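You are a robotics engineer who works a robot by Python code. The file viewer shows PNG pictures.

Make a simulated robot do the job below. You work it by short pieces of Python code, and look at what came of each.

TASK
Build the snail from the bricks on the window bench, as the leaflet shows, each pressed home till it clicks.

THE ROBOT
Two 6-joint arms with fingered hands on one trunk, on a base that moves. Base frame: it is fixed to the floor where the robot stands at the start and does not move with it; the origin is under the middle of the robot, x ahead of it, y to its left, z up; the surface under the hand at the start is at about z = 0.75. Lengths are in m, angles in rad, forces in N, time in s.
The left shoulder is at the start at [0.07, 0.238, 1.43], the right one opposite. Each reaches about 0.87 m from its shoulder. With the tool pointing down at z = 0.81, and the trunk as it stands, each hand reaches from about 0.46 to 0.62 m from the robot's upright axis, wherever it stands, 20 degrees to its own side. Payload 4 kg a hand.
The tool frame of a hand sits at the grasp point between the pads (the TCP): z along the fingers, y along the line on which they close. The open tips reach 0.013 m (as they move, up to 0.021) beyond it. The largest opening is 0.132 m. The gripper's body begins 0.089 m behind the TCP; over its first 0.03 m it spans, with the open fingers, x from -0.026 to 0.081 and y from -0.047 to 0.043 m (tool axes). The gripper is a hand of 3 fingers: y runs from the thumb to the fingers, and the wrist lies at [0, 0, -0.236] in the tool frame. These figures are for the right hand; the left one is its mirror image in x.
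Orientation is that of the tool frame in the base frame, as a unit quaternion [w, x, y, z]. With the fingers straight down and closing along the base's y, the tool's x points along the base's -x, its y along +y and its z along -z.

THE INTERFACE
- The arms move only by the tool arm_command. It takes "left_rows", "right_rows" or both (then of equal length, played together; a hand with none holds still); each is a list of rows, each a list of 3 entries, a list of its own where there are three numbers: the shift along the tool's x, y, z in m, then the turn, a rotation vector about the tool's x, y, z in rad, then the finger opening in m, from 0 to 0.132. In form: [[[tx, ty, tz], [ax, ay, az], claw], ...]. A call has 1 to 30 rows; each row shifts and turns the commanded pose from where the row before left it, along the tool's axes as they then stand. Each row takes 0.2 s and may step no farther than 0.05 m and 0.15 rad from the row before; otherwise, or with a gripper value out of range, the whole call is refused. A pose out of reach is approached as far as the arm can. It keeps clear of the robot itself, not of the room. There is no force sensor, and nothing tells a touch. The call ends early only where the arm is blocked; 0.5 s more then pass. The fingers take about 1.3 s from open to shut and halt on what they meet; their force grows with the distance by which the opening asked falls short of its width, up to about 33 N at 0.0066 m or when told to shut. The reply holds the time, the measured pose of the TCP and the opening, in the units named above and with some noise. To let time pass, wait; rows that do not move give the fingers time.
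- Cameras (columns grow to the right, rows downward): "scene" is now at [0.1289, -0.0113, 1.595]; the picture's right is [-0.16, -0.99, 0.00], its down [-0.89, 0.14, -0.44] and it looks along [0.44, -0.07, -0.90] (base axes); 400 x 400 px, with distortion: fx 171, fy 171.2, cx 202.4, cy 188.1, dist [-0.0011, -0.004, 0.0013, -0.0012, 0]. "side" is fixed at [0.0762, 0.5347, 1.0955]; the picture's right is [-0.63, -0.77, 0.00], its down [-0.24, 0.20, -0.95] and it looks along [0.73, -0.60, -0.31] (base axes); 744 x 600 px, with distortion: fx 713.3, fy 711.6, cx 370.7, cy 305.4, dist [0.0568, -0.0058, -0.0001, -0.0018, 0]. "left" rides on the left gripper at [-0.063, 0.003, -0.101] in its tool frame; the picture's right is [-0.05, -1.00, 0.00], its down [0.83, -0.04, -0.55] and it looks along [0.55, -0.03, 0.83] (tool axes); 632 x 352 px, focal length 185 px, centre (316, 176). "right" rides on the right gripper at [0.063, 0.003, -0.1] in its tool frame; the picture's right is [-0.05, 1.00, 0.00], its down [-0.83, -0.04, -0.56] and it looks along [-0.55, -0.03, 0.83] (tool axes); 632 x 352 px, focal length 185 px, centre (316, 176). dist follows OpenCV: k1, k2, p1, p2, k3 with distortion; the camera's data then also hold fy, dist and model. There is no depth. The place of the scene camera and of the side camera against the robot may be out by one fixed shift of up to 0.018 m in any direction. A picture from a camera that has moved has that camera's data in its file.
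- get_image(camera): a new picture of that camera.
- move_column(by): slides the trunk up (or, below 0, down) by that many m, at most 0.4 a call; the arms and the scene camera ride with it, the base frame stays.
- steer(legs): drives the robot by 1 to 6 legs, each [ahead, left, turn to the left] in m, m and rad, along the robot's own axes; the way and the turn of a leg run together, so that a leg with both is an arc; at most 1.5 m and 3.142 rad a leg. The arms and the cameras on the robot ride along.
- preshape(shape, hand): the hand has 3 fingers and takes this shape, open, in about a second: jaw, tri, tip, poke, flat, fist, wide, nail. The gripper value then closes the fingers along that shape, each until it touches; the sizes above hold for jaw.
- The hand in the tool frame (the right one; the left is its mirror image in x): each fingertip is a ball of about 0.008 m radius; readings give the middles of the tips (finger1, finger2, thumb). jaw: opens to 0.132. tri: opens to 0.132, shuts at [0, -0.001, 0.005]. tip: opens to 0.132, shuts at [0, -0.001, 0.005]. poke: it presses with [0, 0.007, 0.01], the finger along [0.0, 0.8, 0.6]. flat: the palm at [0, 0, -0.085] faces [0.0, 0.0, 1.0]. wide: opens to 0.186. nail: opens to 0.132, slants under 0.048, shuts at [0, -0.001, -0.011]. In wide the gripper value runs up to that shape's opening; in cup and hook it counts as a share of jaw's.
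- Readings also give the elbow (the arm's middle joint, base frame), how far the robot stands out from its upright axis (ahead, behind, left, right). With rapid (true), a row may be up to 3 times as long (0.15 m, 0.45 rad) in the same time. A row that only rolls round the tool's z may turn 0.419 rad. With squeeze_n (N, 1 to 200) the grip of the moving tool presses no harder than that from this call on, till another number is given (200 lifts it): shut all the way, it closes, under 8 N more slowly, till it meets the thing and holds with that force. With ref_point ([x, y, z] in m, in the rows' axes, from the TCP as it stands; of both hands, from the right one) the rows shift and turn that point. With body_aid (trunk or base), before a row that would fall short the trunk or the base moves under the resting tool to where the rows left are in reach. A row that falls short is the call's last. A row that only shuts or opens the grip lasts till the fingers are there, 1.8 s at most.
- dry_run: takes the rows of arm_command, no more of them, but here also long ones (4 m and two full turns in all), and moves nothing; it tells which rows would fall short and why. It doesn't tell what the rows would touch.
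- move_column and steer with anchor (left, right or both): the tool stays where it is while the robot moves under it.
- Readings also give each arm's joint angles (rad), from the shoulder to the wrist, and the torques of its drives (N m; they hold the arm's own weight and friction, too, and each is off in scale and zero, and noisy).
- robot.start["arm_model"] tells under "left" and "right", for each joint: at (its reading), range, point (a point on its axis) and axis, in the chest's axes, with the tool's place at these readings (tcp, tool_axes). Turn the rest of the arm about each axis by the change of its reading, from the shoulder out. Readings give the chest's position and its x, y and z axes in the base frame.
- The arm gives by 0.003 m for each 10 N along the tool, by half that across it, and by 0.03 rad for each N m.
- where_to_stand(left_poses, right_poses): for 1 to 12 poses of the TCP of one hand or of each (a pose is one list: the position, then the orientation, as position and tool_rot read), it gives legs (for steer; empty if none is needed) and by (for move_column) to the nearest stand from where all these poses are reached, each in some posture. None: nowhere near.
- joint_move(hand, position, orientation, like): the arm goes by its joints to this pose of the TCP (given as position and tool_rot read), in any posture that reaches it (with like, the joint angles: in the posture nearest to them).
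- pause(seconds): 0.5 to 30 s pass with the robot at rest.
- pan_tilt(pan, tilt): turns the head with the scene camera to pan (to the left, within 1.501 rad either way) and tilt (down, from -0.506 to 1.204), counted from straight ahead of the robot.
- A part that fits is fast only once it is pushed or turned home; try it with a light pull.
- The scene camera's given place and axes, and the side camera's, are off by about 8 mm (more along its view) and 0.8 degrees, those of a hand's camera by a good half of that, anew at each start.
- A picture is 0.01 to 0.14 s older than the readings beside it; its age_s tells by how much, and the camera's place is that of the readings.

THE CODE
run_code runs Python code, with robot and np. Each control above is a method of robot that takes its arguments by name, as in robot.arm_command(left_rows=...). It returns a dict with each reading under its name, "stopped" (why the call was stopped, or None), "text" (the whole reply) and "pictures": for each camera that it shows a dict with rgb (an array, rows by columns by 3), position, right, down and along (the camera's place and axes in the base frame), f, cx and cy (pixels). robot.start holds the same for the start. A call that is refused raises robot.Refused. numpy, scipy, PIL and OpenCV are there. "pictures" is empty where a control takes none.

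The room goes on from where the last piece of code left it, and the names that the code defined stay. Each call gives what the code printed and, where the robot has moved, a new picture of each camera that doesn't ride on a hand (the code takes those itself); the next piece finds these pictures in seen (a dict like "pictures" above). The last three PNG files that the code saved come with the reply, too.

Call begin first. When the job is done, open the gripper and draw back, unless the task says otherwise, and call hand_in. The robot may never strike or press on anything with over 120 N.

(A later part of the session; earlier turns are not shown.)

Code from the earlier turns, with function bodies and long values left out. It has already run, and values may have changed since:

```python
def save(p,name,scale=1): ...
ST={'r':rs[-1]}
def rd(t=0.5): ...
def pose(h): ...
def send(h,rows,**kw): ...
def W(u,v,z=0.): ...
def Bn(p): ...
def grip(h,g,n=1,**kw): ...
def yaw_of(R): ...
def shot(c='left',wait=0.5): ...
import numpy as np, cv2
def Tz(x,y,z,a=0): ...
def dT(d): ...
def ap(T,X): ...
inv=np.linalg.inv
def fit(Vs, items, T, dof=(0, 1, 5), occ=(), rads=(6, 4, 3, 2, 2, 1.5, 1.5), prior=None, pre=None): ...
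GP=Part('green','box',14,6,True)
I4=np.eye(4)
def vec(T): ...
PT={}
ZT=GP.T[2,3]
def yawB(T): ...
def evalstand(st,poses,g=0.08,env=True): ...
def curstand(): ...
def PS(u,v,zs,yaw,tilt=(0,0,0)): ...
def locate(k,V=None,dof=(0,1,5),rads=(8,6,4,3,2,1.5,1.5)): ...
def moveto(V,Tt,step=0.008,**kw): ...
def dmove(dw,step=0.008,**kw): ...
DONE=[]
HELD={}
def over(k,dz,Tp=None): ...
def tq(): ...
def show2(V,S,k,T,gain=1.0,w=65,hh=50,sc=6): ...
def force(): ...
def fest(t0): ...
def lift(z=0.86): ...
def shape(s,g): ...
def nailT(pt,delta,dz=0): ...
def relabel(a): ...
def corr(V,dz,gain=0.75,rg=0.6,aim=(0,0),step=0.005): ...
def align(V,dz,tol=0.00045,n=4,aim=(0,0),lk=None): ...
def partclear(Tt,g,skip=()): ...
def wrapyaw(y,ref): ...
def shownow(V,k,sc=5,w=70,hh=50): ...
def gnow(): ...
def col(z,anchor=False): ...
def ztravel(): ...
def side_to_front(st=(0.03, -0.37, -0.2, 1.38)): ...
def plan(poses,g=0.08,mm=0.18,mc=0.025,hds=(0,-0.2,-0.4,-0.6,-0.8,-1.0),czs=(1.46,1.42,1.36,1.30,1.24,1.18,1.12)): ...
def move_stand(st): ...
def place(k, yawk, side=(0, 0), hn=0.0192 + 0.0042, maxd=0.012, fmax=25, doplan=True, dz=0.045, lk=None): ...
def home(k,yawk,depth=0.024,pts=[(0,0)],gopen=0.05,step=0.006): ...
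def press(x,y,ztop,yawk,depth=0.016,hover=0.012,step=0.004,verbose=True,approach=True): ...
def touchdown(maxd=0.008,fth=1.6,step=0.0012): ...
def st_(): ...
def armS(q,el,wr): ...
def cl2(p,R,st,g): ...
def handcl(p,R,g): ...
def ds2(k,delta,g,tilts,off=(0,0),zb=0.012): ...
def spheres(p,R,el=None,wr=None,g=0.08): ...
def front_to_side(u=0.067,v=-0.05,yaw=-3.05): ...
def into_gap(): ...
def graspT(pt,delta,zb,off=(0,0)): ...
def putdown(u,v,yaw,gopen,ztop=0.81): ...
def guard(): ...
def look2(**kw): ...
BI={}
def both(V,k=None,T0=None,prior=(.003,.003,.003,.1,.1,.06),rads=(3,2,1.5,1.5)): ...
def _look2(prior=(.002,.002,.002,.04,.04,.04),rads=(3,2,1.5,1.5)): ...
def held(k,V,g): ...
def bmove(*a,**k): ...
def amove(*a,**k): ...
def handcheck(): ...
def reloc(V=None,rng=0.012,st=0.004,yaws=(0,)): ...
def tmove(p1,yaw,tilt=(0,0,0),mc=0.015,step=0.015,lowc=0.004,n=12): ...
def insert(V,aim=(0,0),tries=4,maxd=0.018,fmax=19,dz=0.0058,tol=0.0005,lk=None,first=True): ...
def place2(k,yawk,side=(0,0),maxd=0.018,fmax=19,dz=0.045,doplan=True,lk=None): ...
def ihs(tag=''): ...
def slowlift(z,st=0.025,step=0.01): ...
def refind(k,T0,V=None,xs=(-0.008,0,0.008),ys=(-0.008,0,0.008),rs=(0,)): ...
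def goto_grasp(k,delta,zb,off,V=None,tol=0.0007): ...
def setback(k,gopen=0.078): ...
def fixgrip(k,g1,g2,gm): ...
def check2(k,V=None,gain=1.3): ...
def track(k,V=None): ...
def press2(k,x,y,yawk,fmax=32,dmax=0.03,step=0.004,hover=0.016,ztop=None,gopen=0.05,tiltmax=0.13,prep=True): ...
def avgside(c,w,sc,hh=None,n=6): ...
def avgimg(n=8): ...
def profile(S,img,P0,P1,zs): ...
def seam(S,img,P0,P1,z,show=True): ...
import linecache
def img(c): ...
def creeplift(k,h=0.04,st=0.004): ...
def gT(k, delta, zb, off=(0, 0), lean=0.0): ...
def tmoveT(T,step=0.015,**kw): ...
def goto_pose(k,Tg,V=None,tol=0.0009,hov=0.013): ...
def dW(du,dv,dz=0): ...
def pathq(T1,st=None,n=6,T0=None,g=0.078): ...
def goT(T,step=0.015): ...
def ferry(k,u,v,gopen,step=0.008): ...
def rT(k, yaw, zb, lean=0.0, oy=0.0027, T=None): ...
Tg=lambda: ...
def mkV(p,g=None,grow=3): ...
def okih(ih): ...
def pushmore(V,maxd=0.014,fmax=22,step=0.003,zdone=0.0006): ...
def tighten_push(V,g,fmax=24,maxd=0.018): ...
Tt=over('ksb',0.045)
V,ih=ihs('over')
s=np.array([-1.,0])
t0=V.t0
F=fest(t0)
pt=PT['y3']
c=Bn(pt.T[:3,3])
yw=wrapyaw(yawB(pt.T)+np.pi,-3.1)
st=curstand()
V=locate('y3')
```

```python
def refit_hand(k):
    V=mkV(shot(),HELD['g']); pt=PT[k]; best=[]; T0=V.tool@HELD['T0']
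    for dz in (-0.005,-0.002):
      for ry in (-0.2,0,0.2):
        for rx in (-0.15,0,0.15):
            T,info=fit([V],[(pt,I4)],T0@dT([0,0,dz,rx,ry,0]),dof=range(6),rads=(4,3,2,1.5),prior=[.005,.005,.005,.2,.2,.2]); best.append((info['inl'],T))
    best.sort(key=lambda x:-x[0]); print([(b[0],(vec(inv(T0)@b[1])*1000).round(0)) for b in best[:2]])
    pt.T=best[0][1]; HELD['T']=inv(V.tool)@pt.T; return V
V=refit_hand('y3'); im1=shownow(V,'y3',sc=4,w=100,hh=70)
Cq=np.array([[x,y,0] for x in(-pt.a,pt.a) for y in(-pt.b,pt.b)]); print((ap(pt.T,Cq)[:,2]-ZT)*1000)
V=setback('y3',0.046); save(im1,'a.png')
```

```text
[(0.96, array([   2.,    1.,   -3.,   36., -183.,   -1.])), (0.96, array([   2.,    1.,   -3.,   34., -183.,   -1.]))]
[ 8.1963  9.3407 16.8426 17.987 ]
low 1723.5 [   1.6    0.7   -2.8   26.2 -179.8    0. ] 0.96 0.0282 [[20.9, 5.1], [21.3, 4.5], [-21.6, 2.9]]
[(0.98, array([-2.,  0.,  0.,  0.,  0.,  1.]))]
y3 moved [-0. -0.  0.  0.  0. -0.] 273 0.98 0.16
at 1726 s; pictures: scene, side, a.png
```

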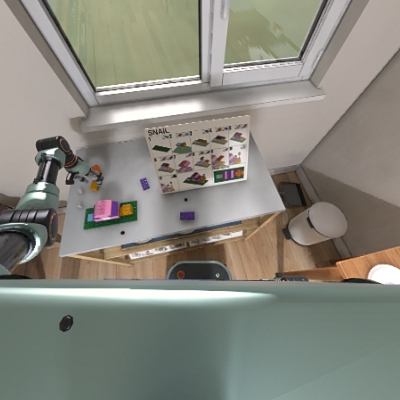

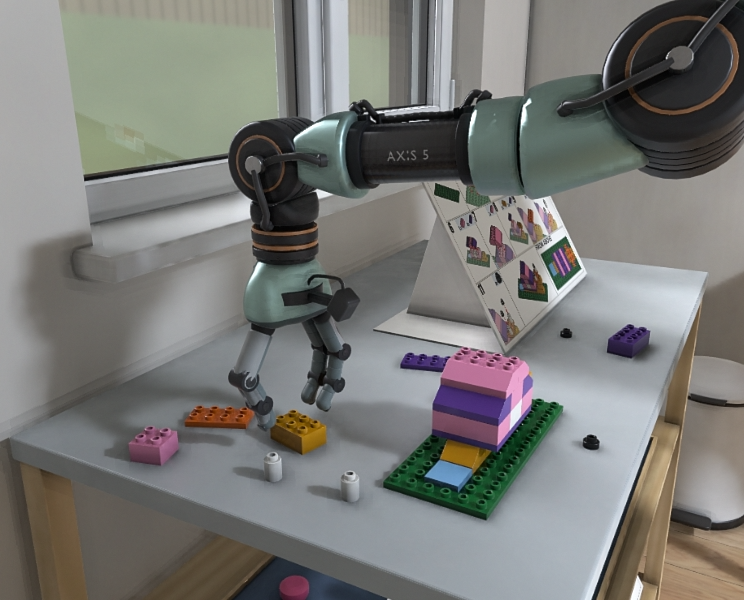

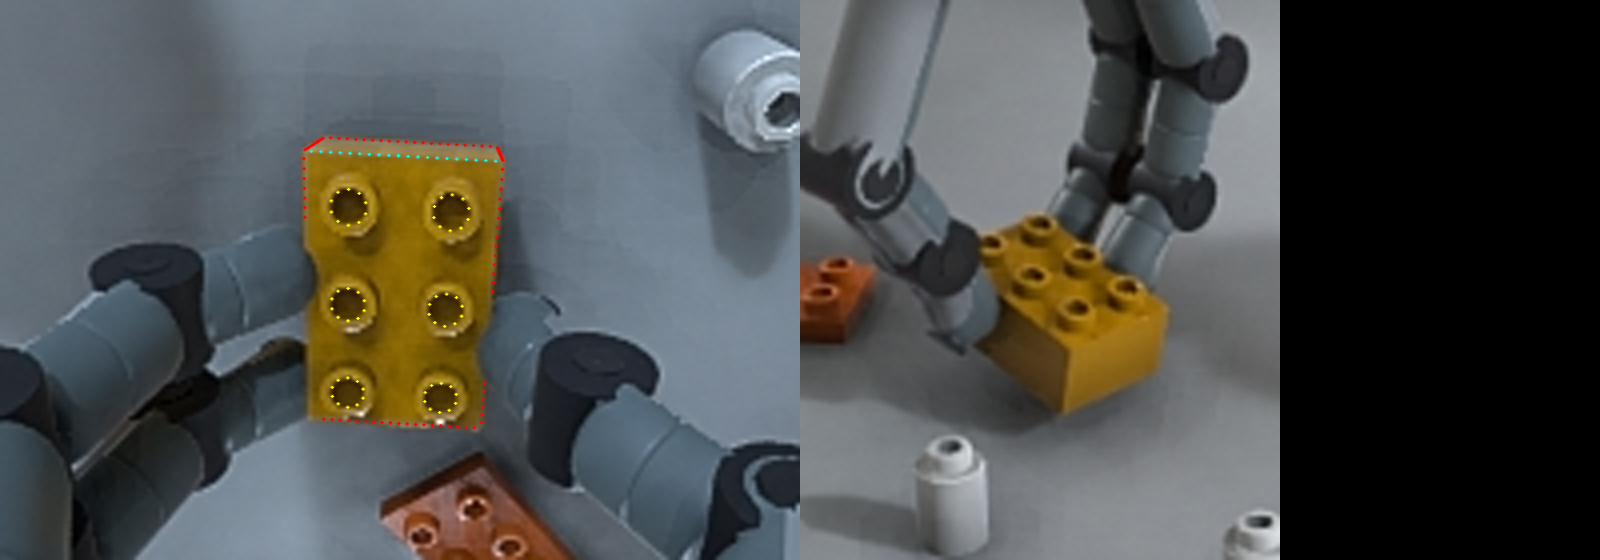

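```python
V=goto_grasp('y3',np.pi,0.0098,(0.005,0),V); V=fixgrip('y3',0.034,0.023,0.03)
dmove([0,0,0.036],0.006); V,ih=ihs('up'); assert okih(ih)
print('fingers in part',(ap(inv(HELD['T']),np.array(ST['r']['left_fingertips']))*1000).round(1))
slowlift(0.82,st=0.025,step=0.005); amove(W(0.60,-0.17,0.825),-1.57,step=0.012); V,ih=ihs('turn'); assert okih(ih)
relabel(np.pi); Tt=over('y3',0.04); print(Bn(Tt[:3,3]),yaw_of(Tt[:3,:3]))
c=Bn(Tt[:3,3]); print(plan(PS(c[0],c[1],[0.79,0.86],-1.57),g=0.03))
save(shownow(V,'y3',sc=4,w=100,hh=70),'a.png')
```

```text
y3 moved [-0. -0.  0.  0.  0.  0.] 273 0.98 0.16
y3 moved [ 0.1  0.1  0.   0.   0.  -3.8] 270 0.97 0.23
y3 moved [-0.5  0.1  0.   0.   0.   2.8] 270 0.94 0.24
  grasp err [ 0.  -0.3 -0.2  1.3  2.7  3.7]
y3 moved [ 0.1 -0.4  0.   0.   0.  17.8] 227 0.75 0.45
up 1734.9 [-0.9  0.3  1.9 21.3  2.   4.7] 0.94 0.0275 [[21.8, 5.1], [20.1, 4.4], [-21.7, 2.4]]
fingers in part [[ -6.3 -21.7   7.9]
 [ 17.8 -20.4   8.6]
 [  6.5  21.6   9.6]]
lift 1736.6 [-0.8  0.5  1.8 29.8  4.   4.7] 0.93 0.0277 [[21.8, 5.1], [20.1, 4.4], [-21.7, 2.4]]
turn 1740.4 [-0.7  0.8  1.5 14.  -1.4  4.2] 0.94 0.0276 [[21.8, 5.1], [20.0, 5.1], [-21.8, 3.6]]
[ 0.477  -0.2048  0.8485] -1.5781760931384972
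(array([ 0.0326, -0.4371, -0.186 ,  1.36  ]), np.float64(0.20668567241173208), np.float64(0.1271486816764293))
at 1740 s; pictures: scene, side, a.png
```

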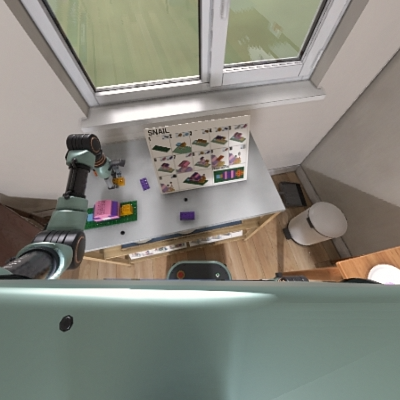

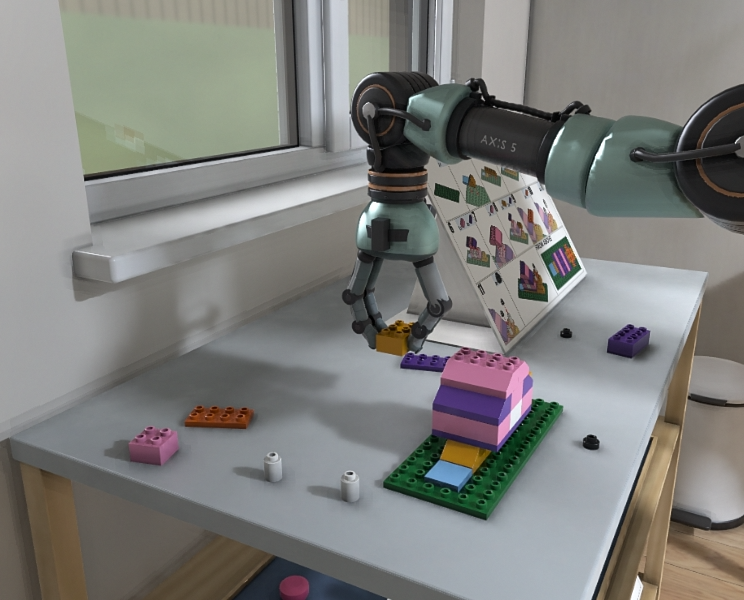

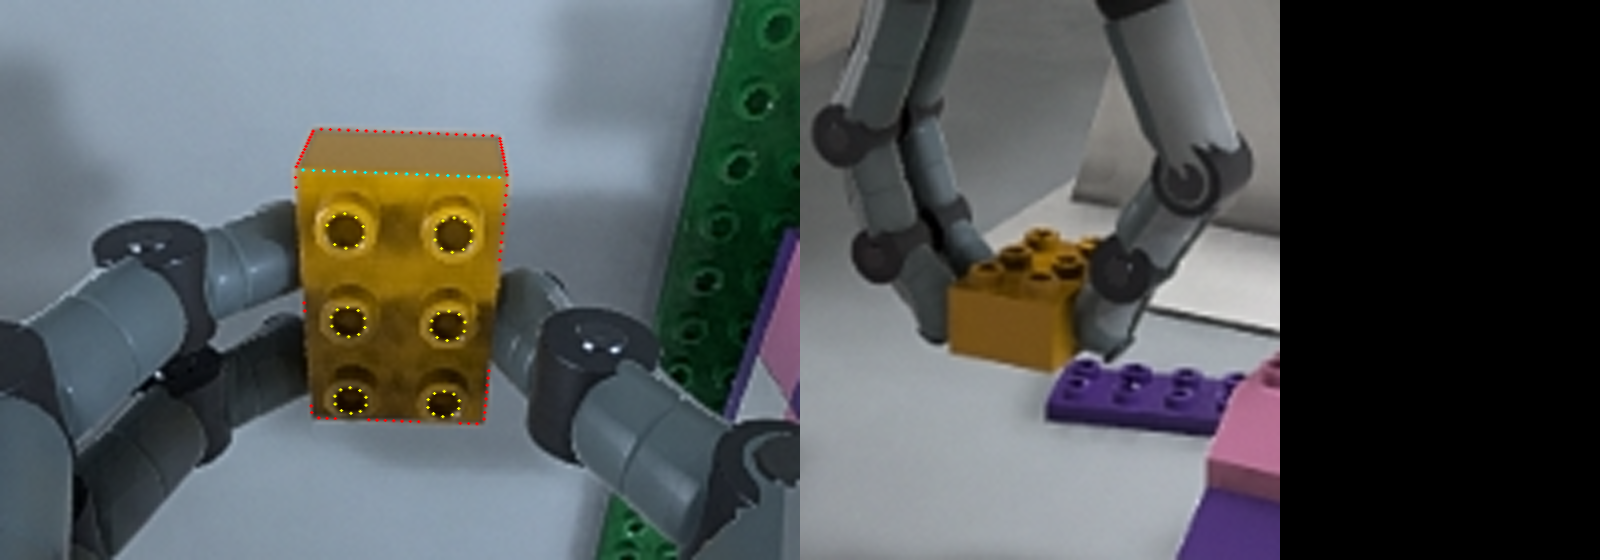

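```python
col(1.37,True); slowlift(0.855,st=0.03,step=0.008)
amove(W(0.56,-0.215,0.855),-1.57,step=0.012); amove(np.r_[Tt[:2,3],0.855],yaw_of(Tt[:3,:3]),step=0.012); V,ih=ihs('over'); assert okih(ih)
V=look2(rads=(6,4,3,2,1.5)); print(V.ih.round(1),BI['sd'])
corr(V,0.025,gain=1,rg=1); V=look2(); print(V.ih.round(1),BI['sd'])
corr(V,0.012,gain=1,rg=0.7); V=look2(); print(V.ih.round(1),BI['sd'])
save(show2(V,V.S,'y3',PT['y3'].T,1.3),'a.png')
```

```text
lift 1744.4 [  0.7  -0.8   1.5 -12.3   2.8   3.6] 0.94 0.0276 [[21.8, 5.1], [20.0, 5.1], [-21.8, 3.6]]
over 1749.1 [ 1.3 -0.7  2.2 -9.7 -7.3  1.1] 0.93 0.0276 [[21.8, 5.1], [20.0, 5.1], [-21.8, 3.6]]
  y3 [ -0.2  -0.5  45.2 -12.7  -2.5  -5.2] 0.86 0.88
[ 1.3 -0.7  2.4 -9.6 -4.   1.4] [0.0002 0.0002 0.0001 0.0094 0.0063 0.0046]
  y3 [ 1.6  1.2 24.8 10.4  4.7 -0.7] 0.88 0.87
[ 1.2 -0.6  2.2 -5.9 -7.2 -0.9] [0.0002 0.0002 0.0001 0.0099 0.0065 0.0049]
  y3 [-1.1 -0.4 12.1  1.2  4.8  0.9] 0.89 0.88
[ 1.2 -0.7  2.1 -6.8 -8.4 -0.2] [0.0002 0.0002 0.0002 0.0112 0.0066 0.0056]
at 1753 s; pictures: scene, side, a.png
```

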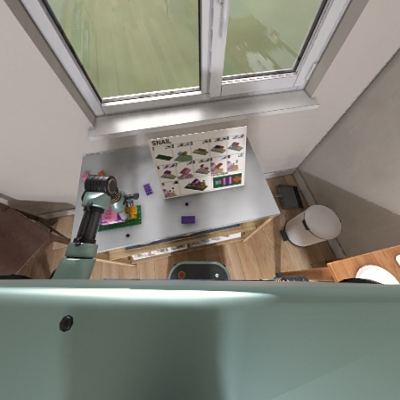

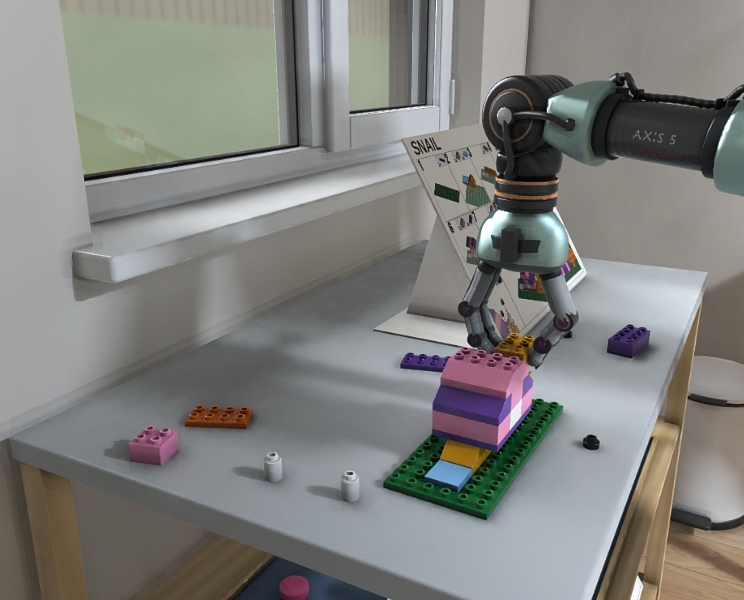

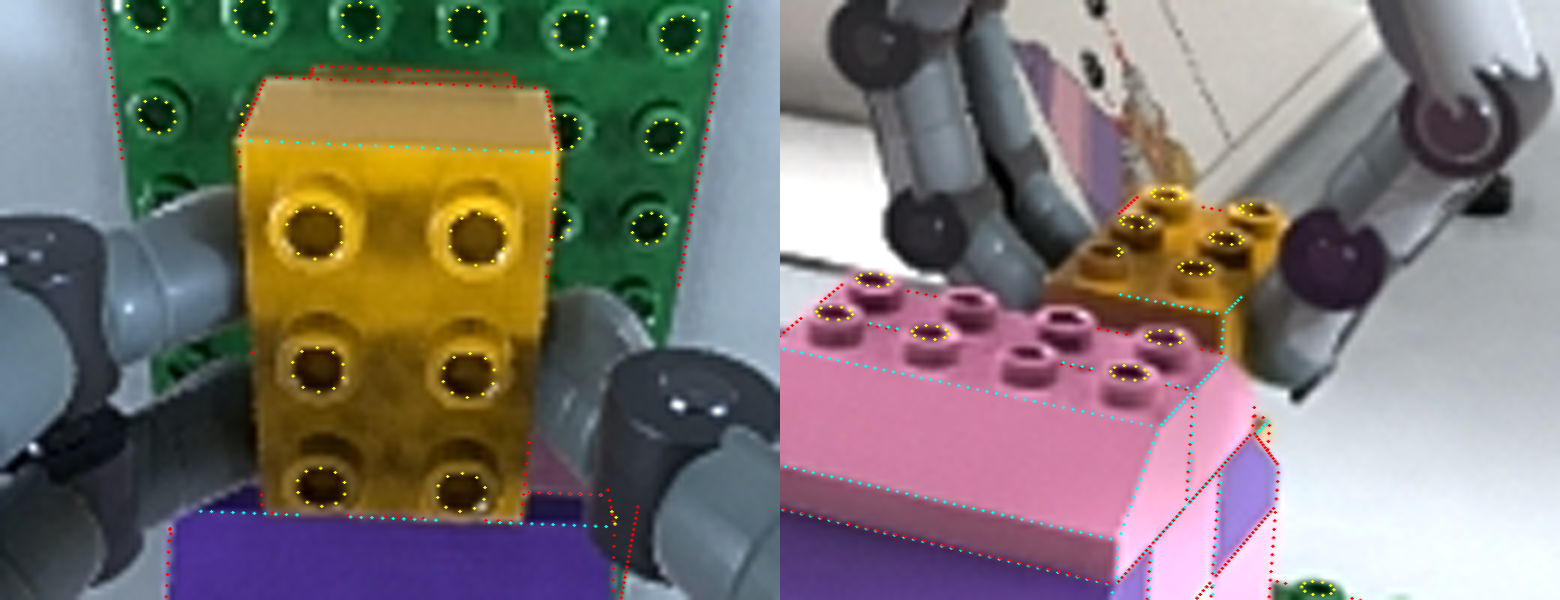

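```python
V=insert(V,maxd=0.016,fmax=16)
save(show2(V,V.S,'y3',PT['y3'].T,1.3),'a.png'); print(V.err*1000,V.F)
```

```text
y3 [ 0.3  0.   5.2  0.1 -0.4  2. ] 0.9 0.88
  y3 [ 0.5  0.6  4.1 -0.1 -0.2  2.3] 0.89 0.88
    d 2 F 0.8
  y3 [ 0.2  0.   3.3 -0.3  5.  -2.9] 0.89 0.88
    d 4 F 4.5
  y3 [ 0.2 -0.1  3.1 -4.2  6.5 -1.4] 0.87 0.89
      plate [-0.  -0.1  0.1 -0.2] inhand [  1.1  -0.9   2.5 -13.4   0.1   0.8] 0.0275
    d 6 F 6.5
  y3 [ 0.3 -0.   2.7 -0.9  8.  -1.8] 0.84 0.89
      plate [-0.  -0.5  0.2  0.8] inhand [  1.1  -0.9   2.8 -11.1   0.8   0.5] 0.0275
    d 9 F 9.0
  y3 [ 0.2 -0.  -0.1 -5.2  4.4 -1.5] 0.87 0.89
      plate [ 0.8  0.5 -0.6 -0.5] inhand [  1.   -1.    2.9 -13.7  -3.    0.6] 0.0276
    d 12 F 8.5
[ 0.2234 -0.0498 -0.1028 -5.2474  4.3884 -1.4664] 8.542137175805882
at 1760 s; pictures: scene, side, a.png
```

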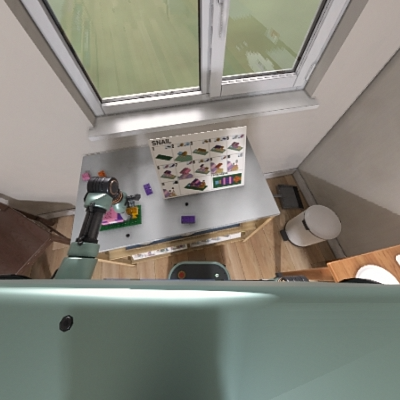

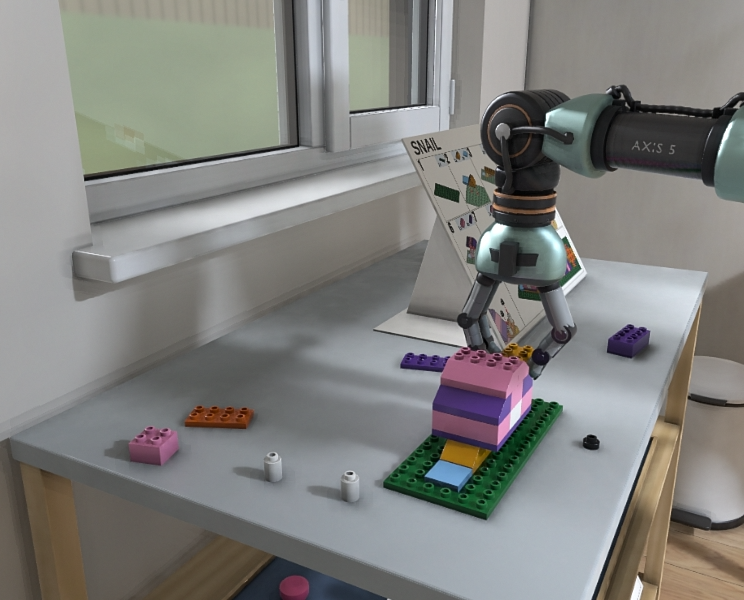

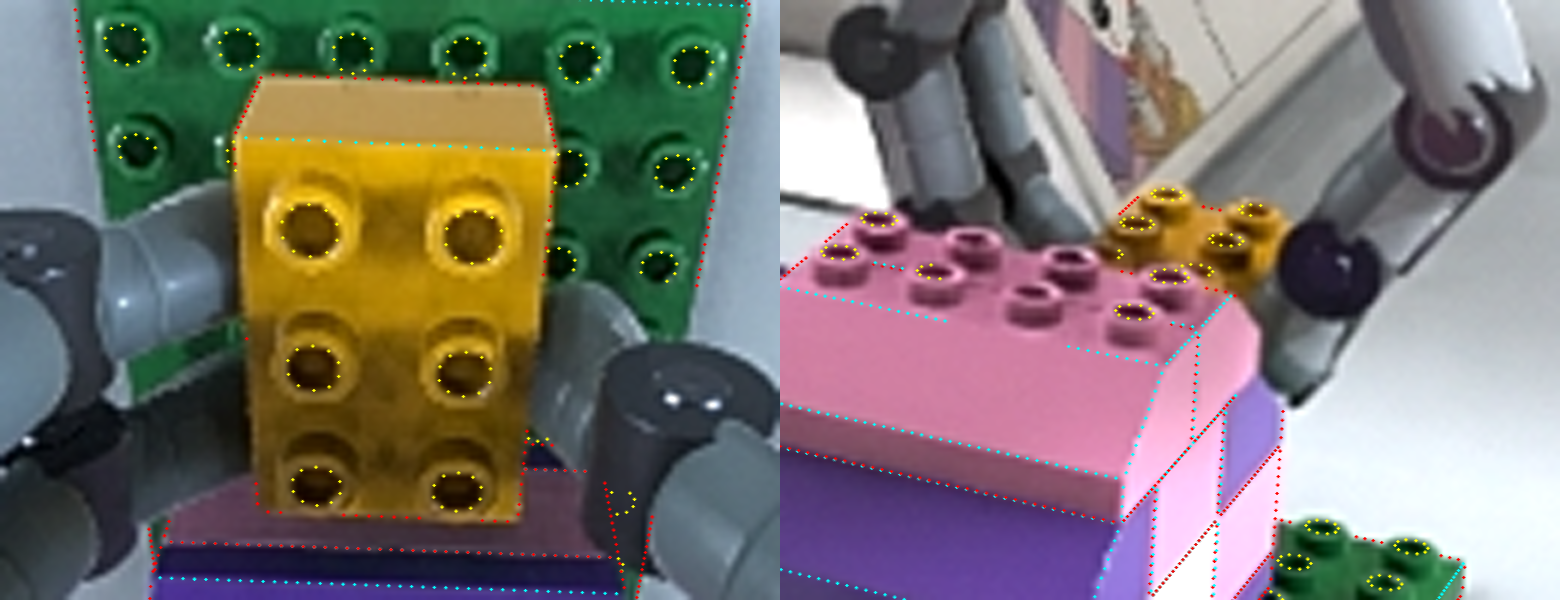

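```python
t0=V.t0; dmove([0,0,-0.006],0.002); rd(); F=fest(t0); print(F)
dmove([0,0,max(0,F-2)/1600],0.003); grip('left',0.048); HELD.clear(); dmove([0,0,0.03],0.008)
V=check2('y3'); save(V.img,'a.png'); print(V.err*1000); DONE.append('y3'); print(Bn(GP.T[:3,3]),yawB(GP.T))
pt=PT['p24']; print(Bn(pt.T[:3,3]),yawB(pt.T),pt.a,pt.b,pt.h)
```

```text
17.865334570375754
y3 plate [-0.5 -0.   1.1  0.9] 0.9
  y3 [ 0.2  0.2 -0.   4.8 -0.5 -3.1] 0.9 0.89
  y3 [ 0.2  0.2 -0.   4.2  0.2 -3. ] 0.9 0.89
  y3 [ 0.2  0.2 -0.   3.9  0.1 -2.8] 0.9 0.89
[ 0.2019  0.175  -0.0091  4.8353 -0.5083 -3.0793]
[ 0.4763 -0.1219  0.7508] -1.5576766775376232
[ 0.607  -0.2701  0.7508] 1.8614664062815631 0.01565 0.03165 0.0064
at 1765 s; pictures: scene, side, a.png
```

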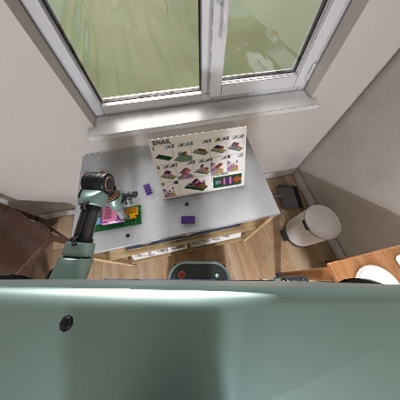

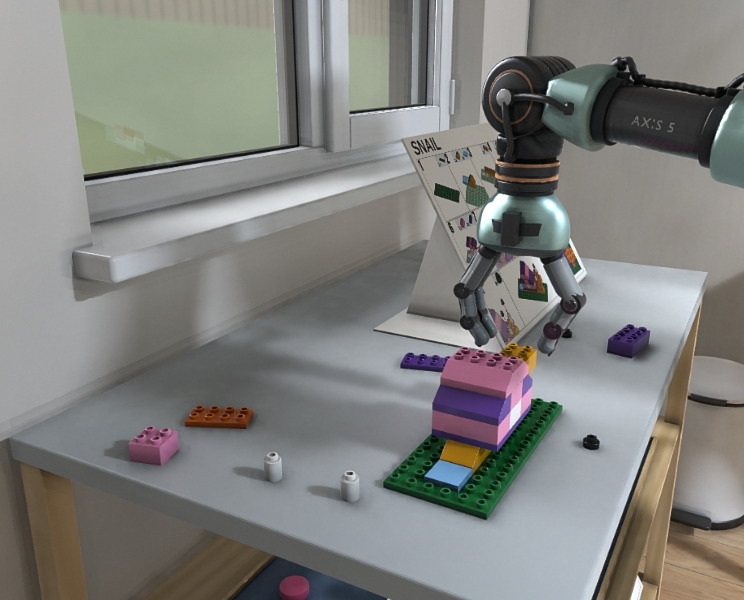

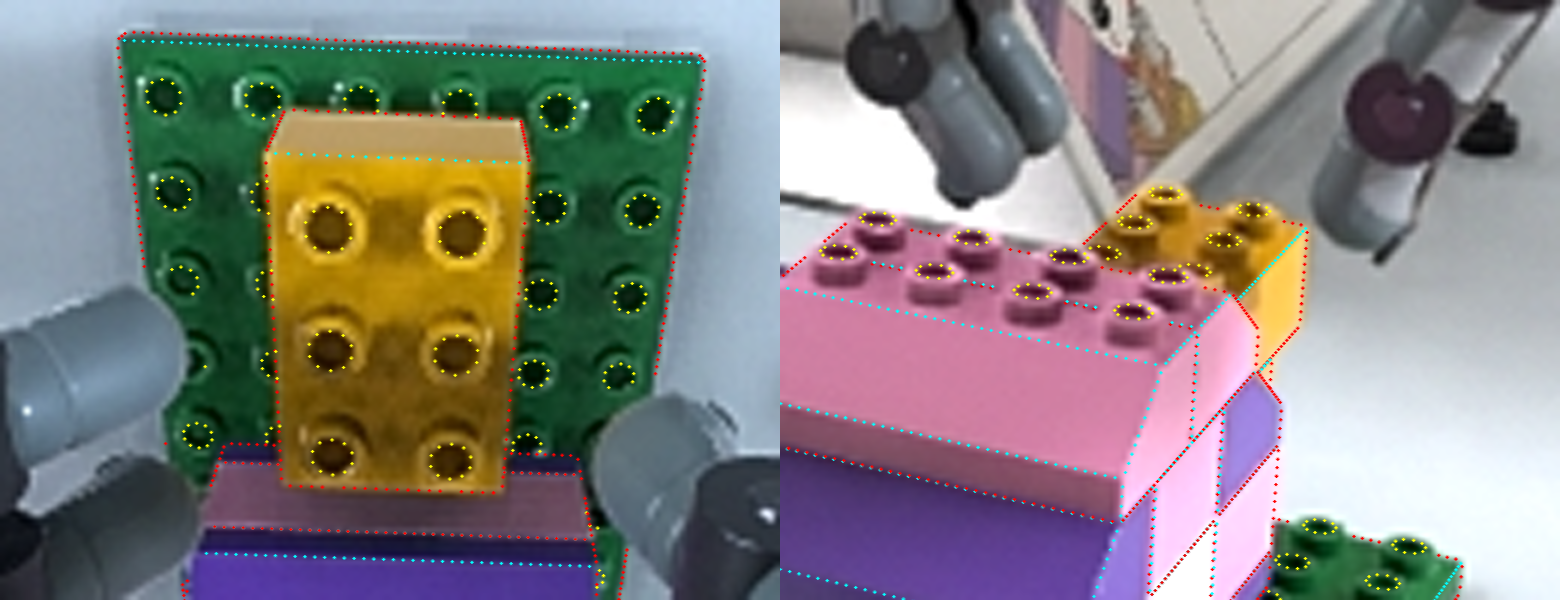

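```python
dmove([0,0,0.02],0.01); yw=wrapyaw(yawB(pt.T)+np.pi/2,-2.9); print(yw)
amove(W(0.58,-0.2,0.865),-1.7); amove(W(0.605,-0.19,0.85),yw)
st=curstand(); st[3]=1.30; print(evalstand(st,PS(0.607,-0.27,[0.748,0.79],yw)+PS(0.607,-0.19,[0.78,0.85],yw),0.044)[:2])
col(1.30,True); shape('nail',0.043)
amove(W(0.61,-0.2,0.785),yw,step=0.015); V=locate('p24')
X,r=spheres(*pose('left'),g=0.043); print(np.c_[ap(inv(V.tool),X),r].round(3))
save(V.p,'a.png',2)
```

```text
-2.8509225741031265
(np.float64(0.15966554313005665), np.float64(0.01878417281062717))
p24 moved [-1.6 -1.3  0.   0.   0.  -5.8] 279 0.89 0.15
[[-0.     0.    -0.236  0.052]
 [-0.     0.    -0.2    0.034]
 [-0.     0.    -0.17   0.032]
 [-0.     0.    -0.14   0.034]
 [-0.     0.017 -0.113  0.031]
 [-0.    -0.017 -0.113  0.031]
 [-0.07   0.    -0.12   0.019]
 [-0.055  0.    -0.135  0.012]
 [ 0.028  0.    -0.125  0.017]
 [-0.012  0.03  -0.011  0.008]
 [-0.012  0.05  -0.017  0.011]
 [-0.012  0.061 -0.038  0.014]
 [-0.012  0.049 -0.07   0.014]
 [ 0.012  0.03  -0.011  0.008]
 [ 0.012  0.05  -0.017  0.011]
 [ 0.012  0.061 -0.038  0.014]
 [ 0.012  0.049 -0.07   0.014]
 [-0.    -0.029 -0.011  0.008]
 [-0.    -0.049 -0.017  0.011]
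 [-0.    -0.061 -0.038  0.014]
 [-0.    -0.048 -0.07   0.014]]
at 1778 s; pictures: scene, side, a.png
```

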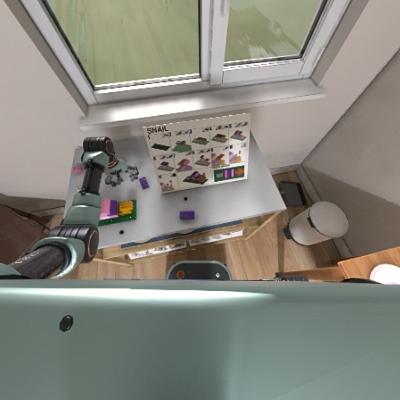

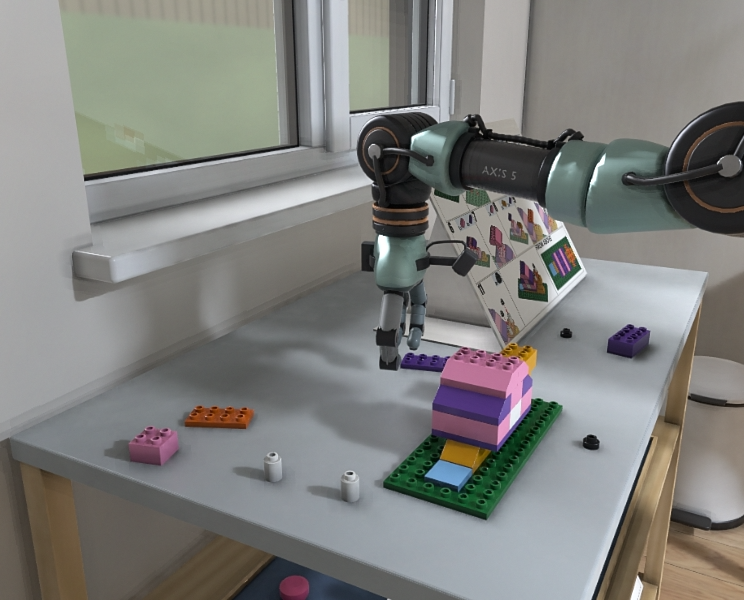

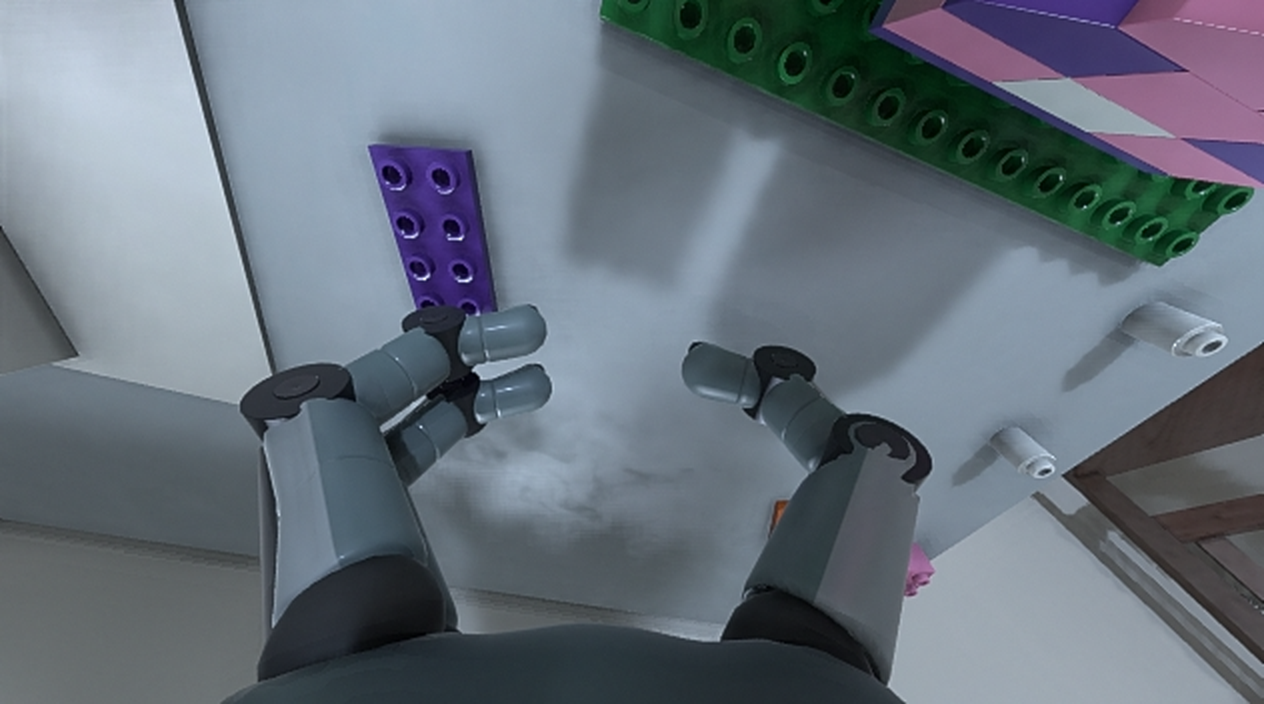

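```python
def px2tab(V,uv,z=ZT):
    d=V.T[:3,:3]@np.r_[(uv[0]-316)/185,(uv[1]-176)/185,1]; o=V.T[:3,3]; return Bn(o+d*(z-o[2])/d[2])
print(px2tab(V,(91,2)),px2tab(V,(136,186)))
dl=np.pi/2; Tn=nailT(pt,dl,0); X,r=spheres(Tn[:3,3],Tn[:3,:3],g=0.043); print('min v of hand',(Bn(X)[:,1]-r).min(),handcl(Tn[:3,3],Tn[:3,:3],0.043))
amove(np.r_[pt.T[:2,3],ZT+0.022],yw,step=0.012,lowc=0.004)
def nail_down(k,dl,off=(0,0)):
    pt=PT[k]; Tn=lambda dz:pt.T@Tz(off[0],off[1],0)@inv(pt.T)@nailT(pt,dl,dz)
    V=locate(k); moveto(V,Tn(0.012)); V=locate(k,rads=(3,2,1.5,1.5)); t0=force()[0]
    moveto(V,Tn(0.003),step=0.004); V=locate(k,rads=(3,2,1.5,1.5)); print(' err',(vec(inv(V.tool)@Tn(0))*1000).round(1))
    moveto(V,Tn(0.0003),step=0.004)
    for i in range(4):
        V=mkV(shot()); F=fest(t0); z=(V.tool[2,3]-ZT)*1000; print('  tcp over table %.1f F %.1f'%(z,F))
        if F>1.5 or z<-2.6: break
        dmove([0,0,-0.001])
    V=locate(k,V,rads=(3,2,1.5,1.5)); print(' err',(vec(inv(V.tool)@Tn(0))*1000).round(1)); return V
V=nail_down('p24',dl)
print(grip('left',0.0,squeeze_n=5)); send('left',[[[0,0,0],[0,0,0],0.0]]*2); print(ST['r']['left_grip_width'],ST['r']['left_fingertips'])
V=mkV(shot(),0.031); V=locate('p24',V,rads=(3,2,1.5,1.5)); held('p24',V,0.031); V,ih=ihs('grip')
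save(shownow(V,'p24',sc=4,w=100,hh=70),'a.png')
```

```text
[ 0.5643 -0.3476  0.7508] [ 0.704  -0.3463  0.7508]
min v of hand -0.34739057341797586 [0.0265 0.0926 0.2046 0.2514]
p24 moved [0.8 0.9 0.  0.  0.  4.7] 318 0.91 0.21
p24 moved [ 0.8 -0.3  0.   0.   0.  -2.8] 314 0.89 0.25
p24 moved [-0.3  0.4  0.   0.   0.  -1.2] 314 0.89 0.18
 err [-0.7  0.2  2.   0.5 -1.5  5.8]
  tcp over table -1.1 F -0.0
  tcp over table -2.3 F 0.9
  tcp over table -2.3 F -0.1
  tcp over table -3.6 F 1.2
p24 moved [-0.6 -0.3  0.   0.   0.  -0.4] 314 0.87 0.21
 err [ 1.  -1.  -2.1 -3.5  6.9 -2.6]
0.0275
0.0265 [[-0.0116, 0.0203, -0.0114], [0.0116, 0.0198, -0.0111], [0.0001, -0.0227, -0.0137]]
p24 moved [ 0.9 -0.6  0.   0.   0.  -6. ] 277 0.87 0.22
grip 1789.7 [-0.1  0.3  0.5  2.9  8.3 -0.4] 0.91 0.0265 [[20.3, -11.4], [19.8, -11.1], [-22.7, -13.7]]
at 1790 s; pictures: scene, side, a.png
```

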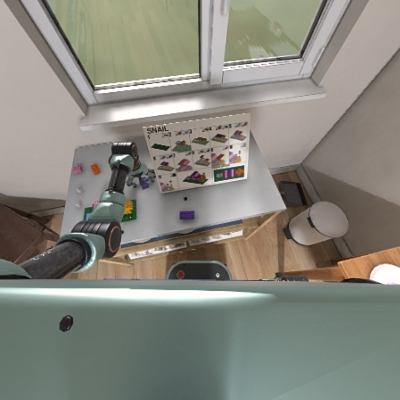

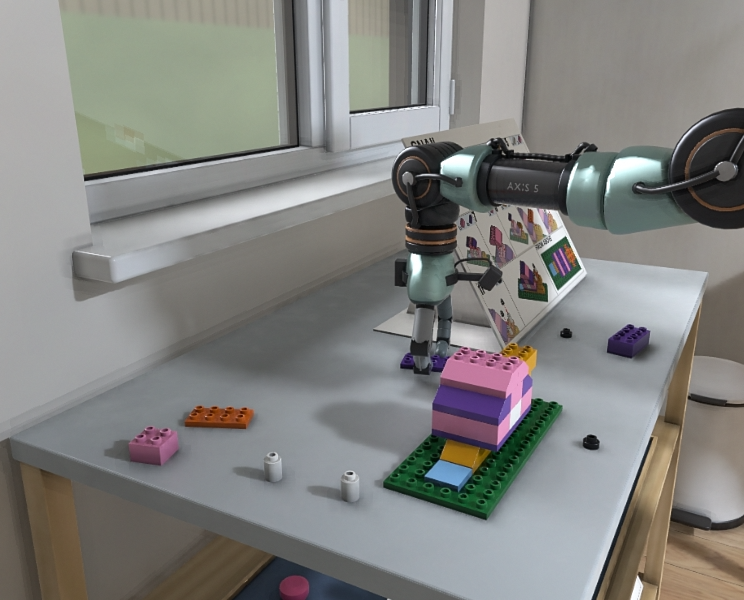

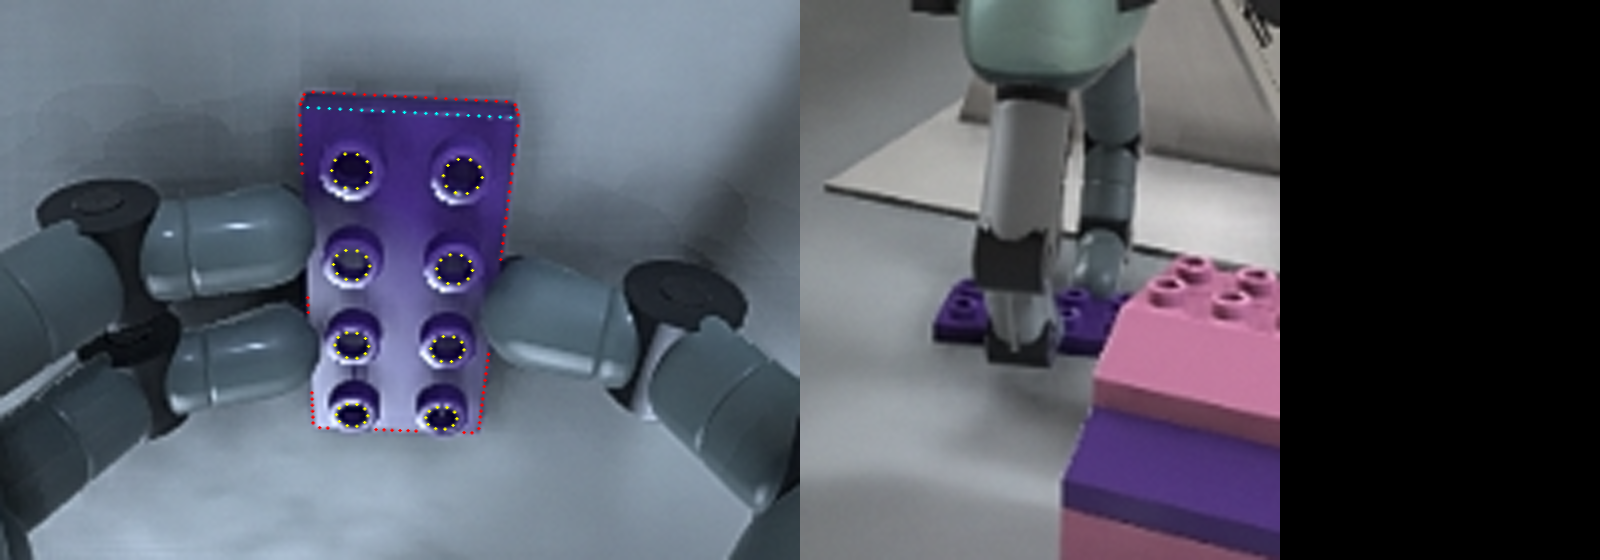

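```python
dmove([0,0,0.004],0.004); V,ih=ihs('4'); assert okih(ih)
dmove(dW(0.01,0.06,0),0.008); V,ih=ihs('side'); assert okih(ih)
dmove([0,0,0.036],0.006); V,ih=ihs('up'); assert okih(ih)
print(HELD['T'][:3,3]*1000); slowlift(0.83,st=0.025,step=0.006)
save(shownow(V,'p24',sc=4,w=100,hh=70),'a.png')
```

```text
4 1790.7 [ 0.2  0.4 -1.9 -0.7  9.5  5.3] 0.89 0.0246 [[18.8, -10.9], [18.8, -11.1], [-22.9, -10.3]]
side 1793.3 [ -0.2   0.3  -2.1   6.9 -12.5   7.4] 0.89 0.0239 [[18.8, -10.9], [18.8, -11.1], [-22.1, -12.2]]
up 1795.4 [ -0.2   0.3  -2.1  10.8 -15.5   7.3] 0.9 0.0239 [[18.8, -10.9], [18.8, -11.1], [-22.1, -12.2]]
[ 0.9472 -0.9624 -0.4987]
lift 1797.2 [ -0.2   0.2  -2.2   9.7 -16.9   7.4] 0.91 0.0239 [[18.8, -10.9], [18.8, -11.1], [-22.1, -12.2]]
lift 1798.6 [ -0.2   0.2  -2.2   9.7 -17.9   7.5] 0.91 0.0239 [[18.8, -10.9], [18.8, -11.1], [-22.1, -12.2]]
at 1799 s; pictures: scene, side, a.png
```

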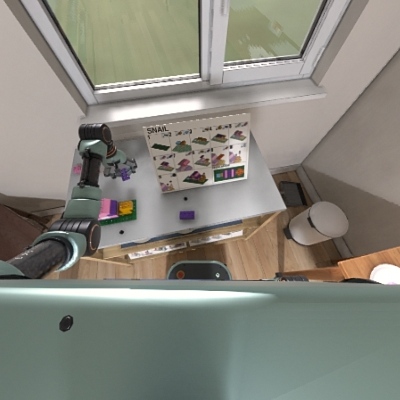

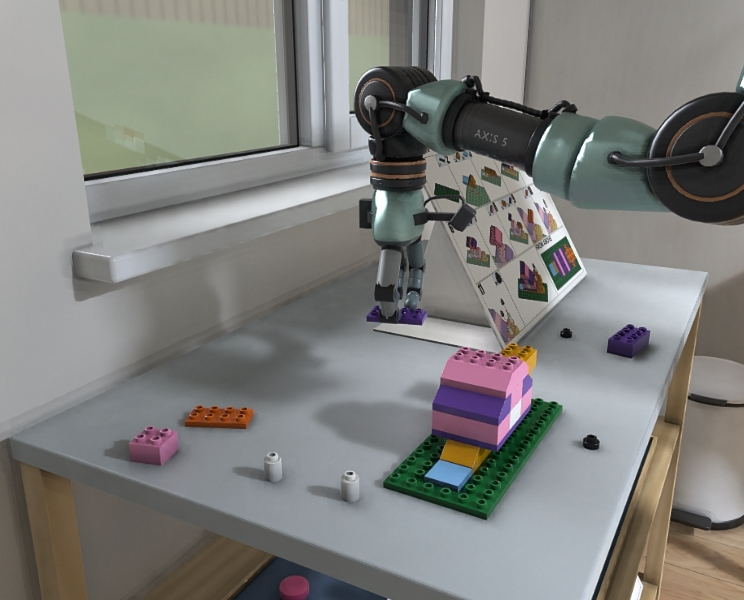

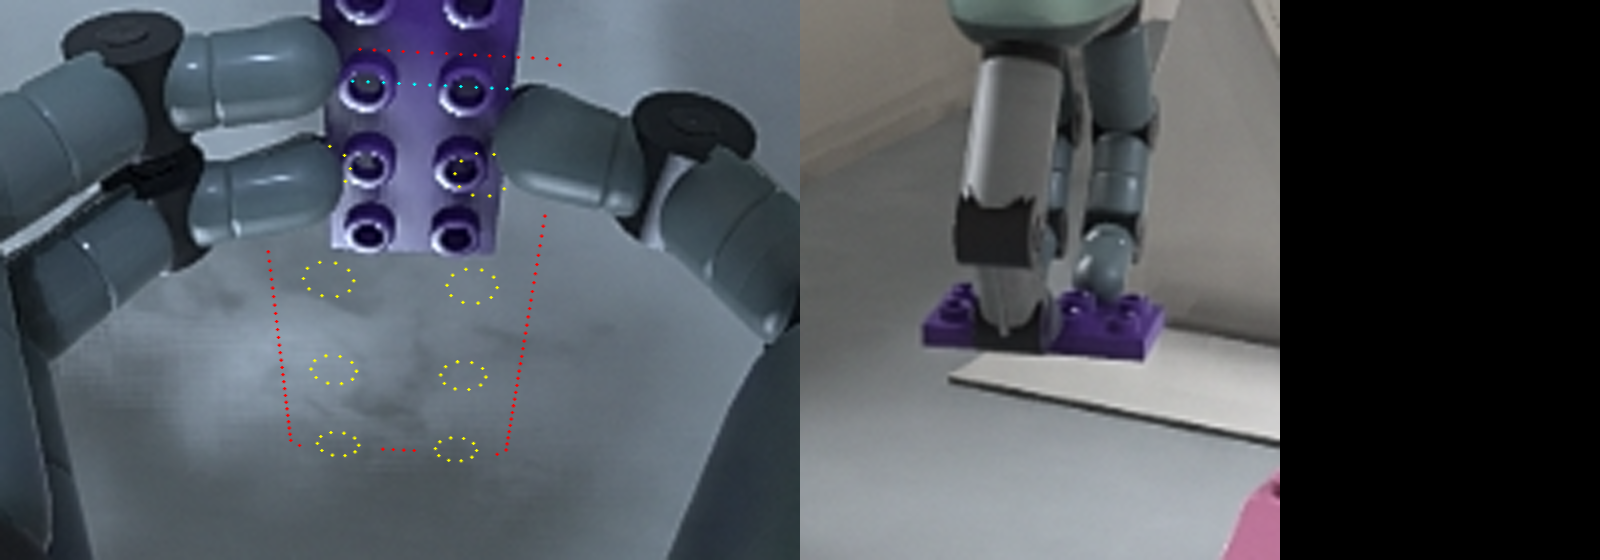

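```python
col(1.37,True); V,ih=ihs('col'); assert okih(ih)
slowlift(0.868,st=0.025,step=0.007)
Tt=over('p24',0.025); yt=wrapyaw(yaw_of(Tt[:3,:3]),-3.1)
if abs(yt+3.1)>0.5: relabel(np.pi); Tt=over('p24',0.025); yt=wrapyaw(yaw_of(Tt[:3,:3]),-3.1)
print(Bn(Tt[:3,3]),yt)
amove(W(0.57,-0.13,0.868),yt,step=0.012); V,ih=ihs('mid'); assert okih(ih)
amove(np.r_[Tt[:2,3],0.868],yt,step=0.01); V,ih=ihs('over'); assert okih(ih)
V=look2(rads=(6,4,3,2,1.5)); corr(V,0.012,gain=1,rg=1); V=look2()
save(show2(V,V.S,'p24',PT['p24'].T,1.3),'a.png')
```

```text
col 1800.9 [ -0.5   0.3  -2.3   7.8 -51.7   6.8] 0.89 0.0233 [[18.8, -10.9], [18.8, -11.1], [-22.1, -12.2]]
lift 1802.6 [ -0.5   0.3  -2.3   8.  -55.6   7. ] 0.89 0.0233 [[18.8, -10.9], [18.8, -11.1], [-22.1, -12.2]]
lift 1803.9 [ -0.5   0.3  -2.3   7.5 -55.7   7.1] 0.88 0.0233 [[18.8, -10.9], [18.8, -11.1], [-22.1, -12.2]]
[ 0.4754 -0.1225  0.8651] -3.133097123855599
mid 1806.5 [ 0.1 -0.2 -2.5 -5.8 29.5  8.8] 0.88 0.0231 [[18.8, -10.9], [18.8, -11.1], [-22.1, -12.2]]
over 1809.6 [ 0.  -0.2 -2.5 -3.9 27.7  8.5] 0.88 0.0231 [[18.8, -10.9], [18.8, -11.1], [-22.1, -12.2]]
  p24 [-3.  -1.1 26.1 19.7 15.7 -0.9] 0.83 0.88
      plate [-0.3  0.1 -0.8  0.8] inhand [ 0.1 -0.1 -2.8  2.6 19.3  8.5] 0.0231
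  p24 [ 0.8 -0.9 11.8 -2.9 -0.6 -2.3] 0.83 0.89
      plate [ 0.6 -0.7  0.4  0.1] inhand [ 0.1 -0.1 -2.8  1.8 17.2  7.7] 0.0231
at 1811 s; pictures: scene, side, a.png
```

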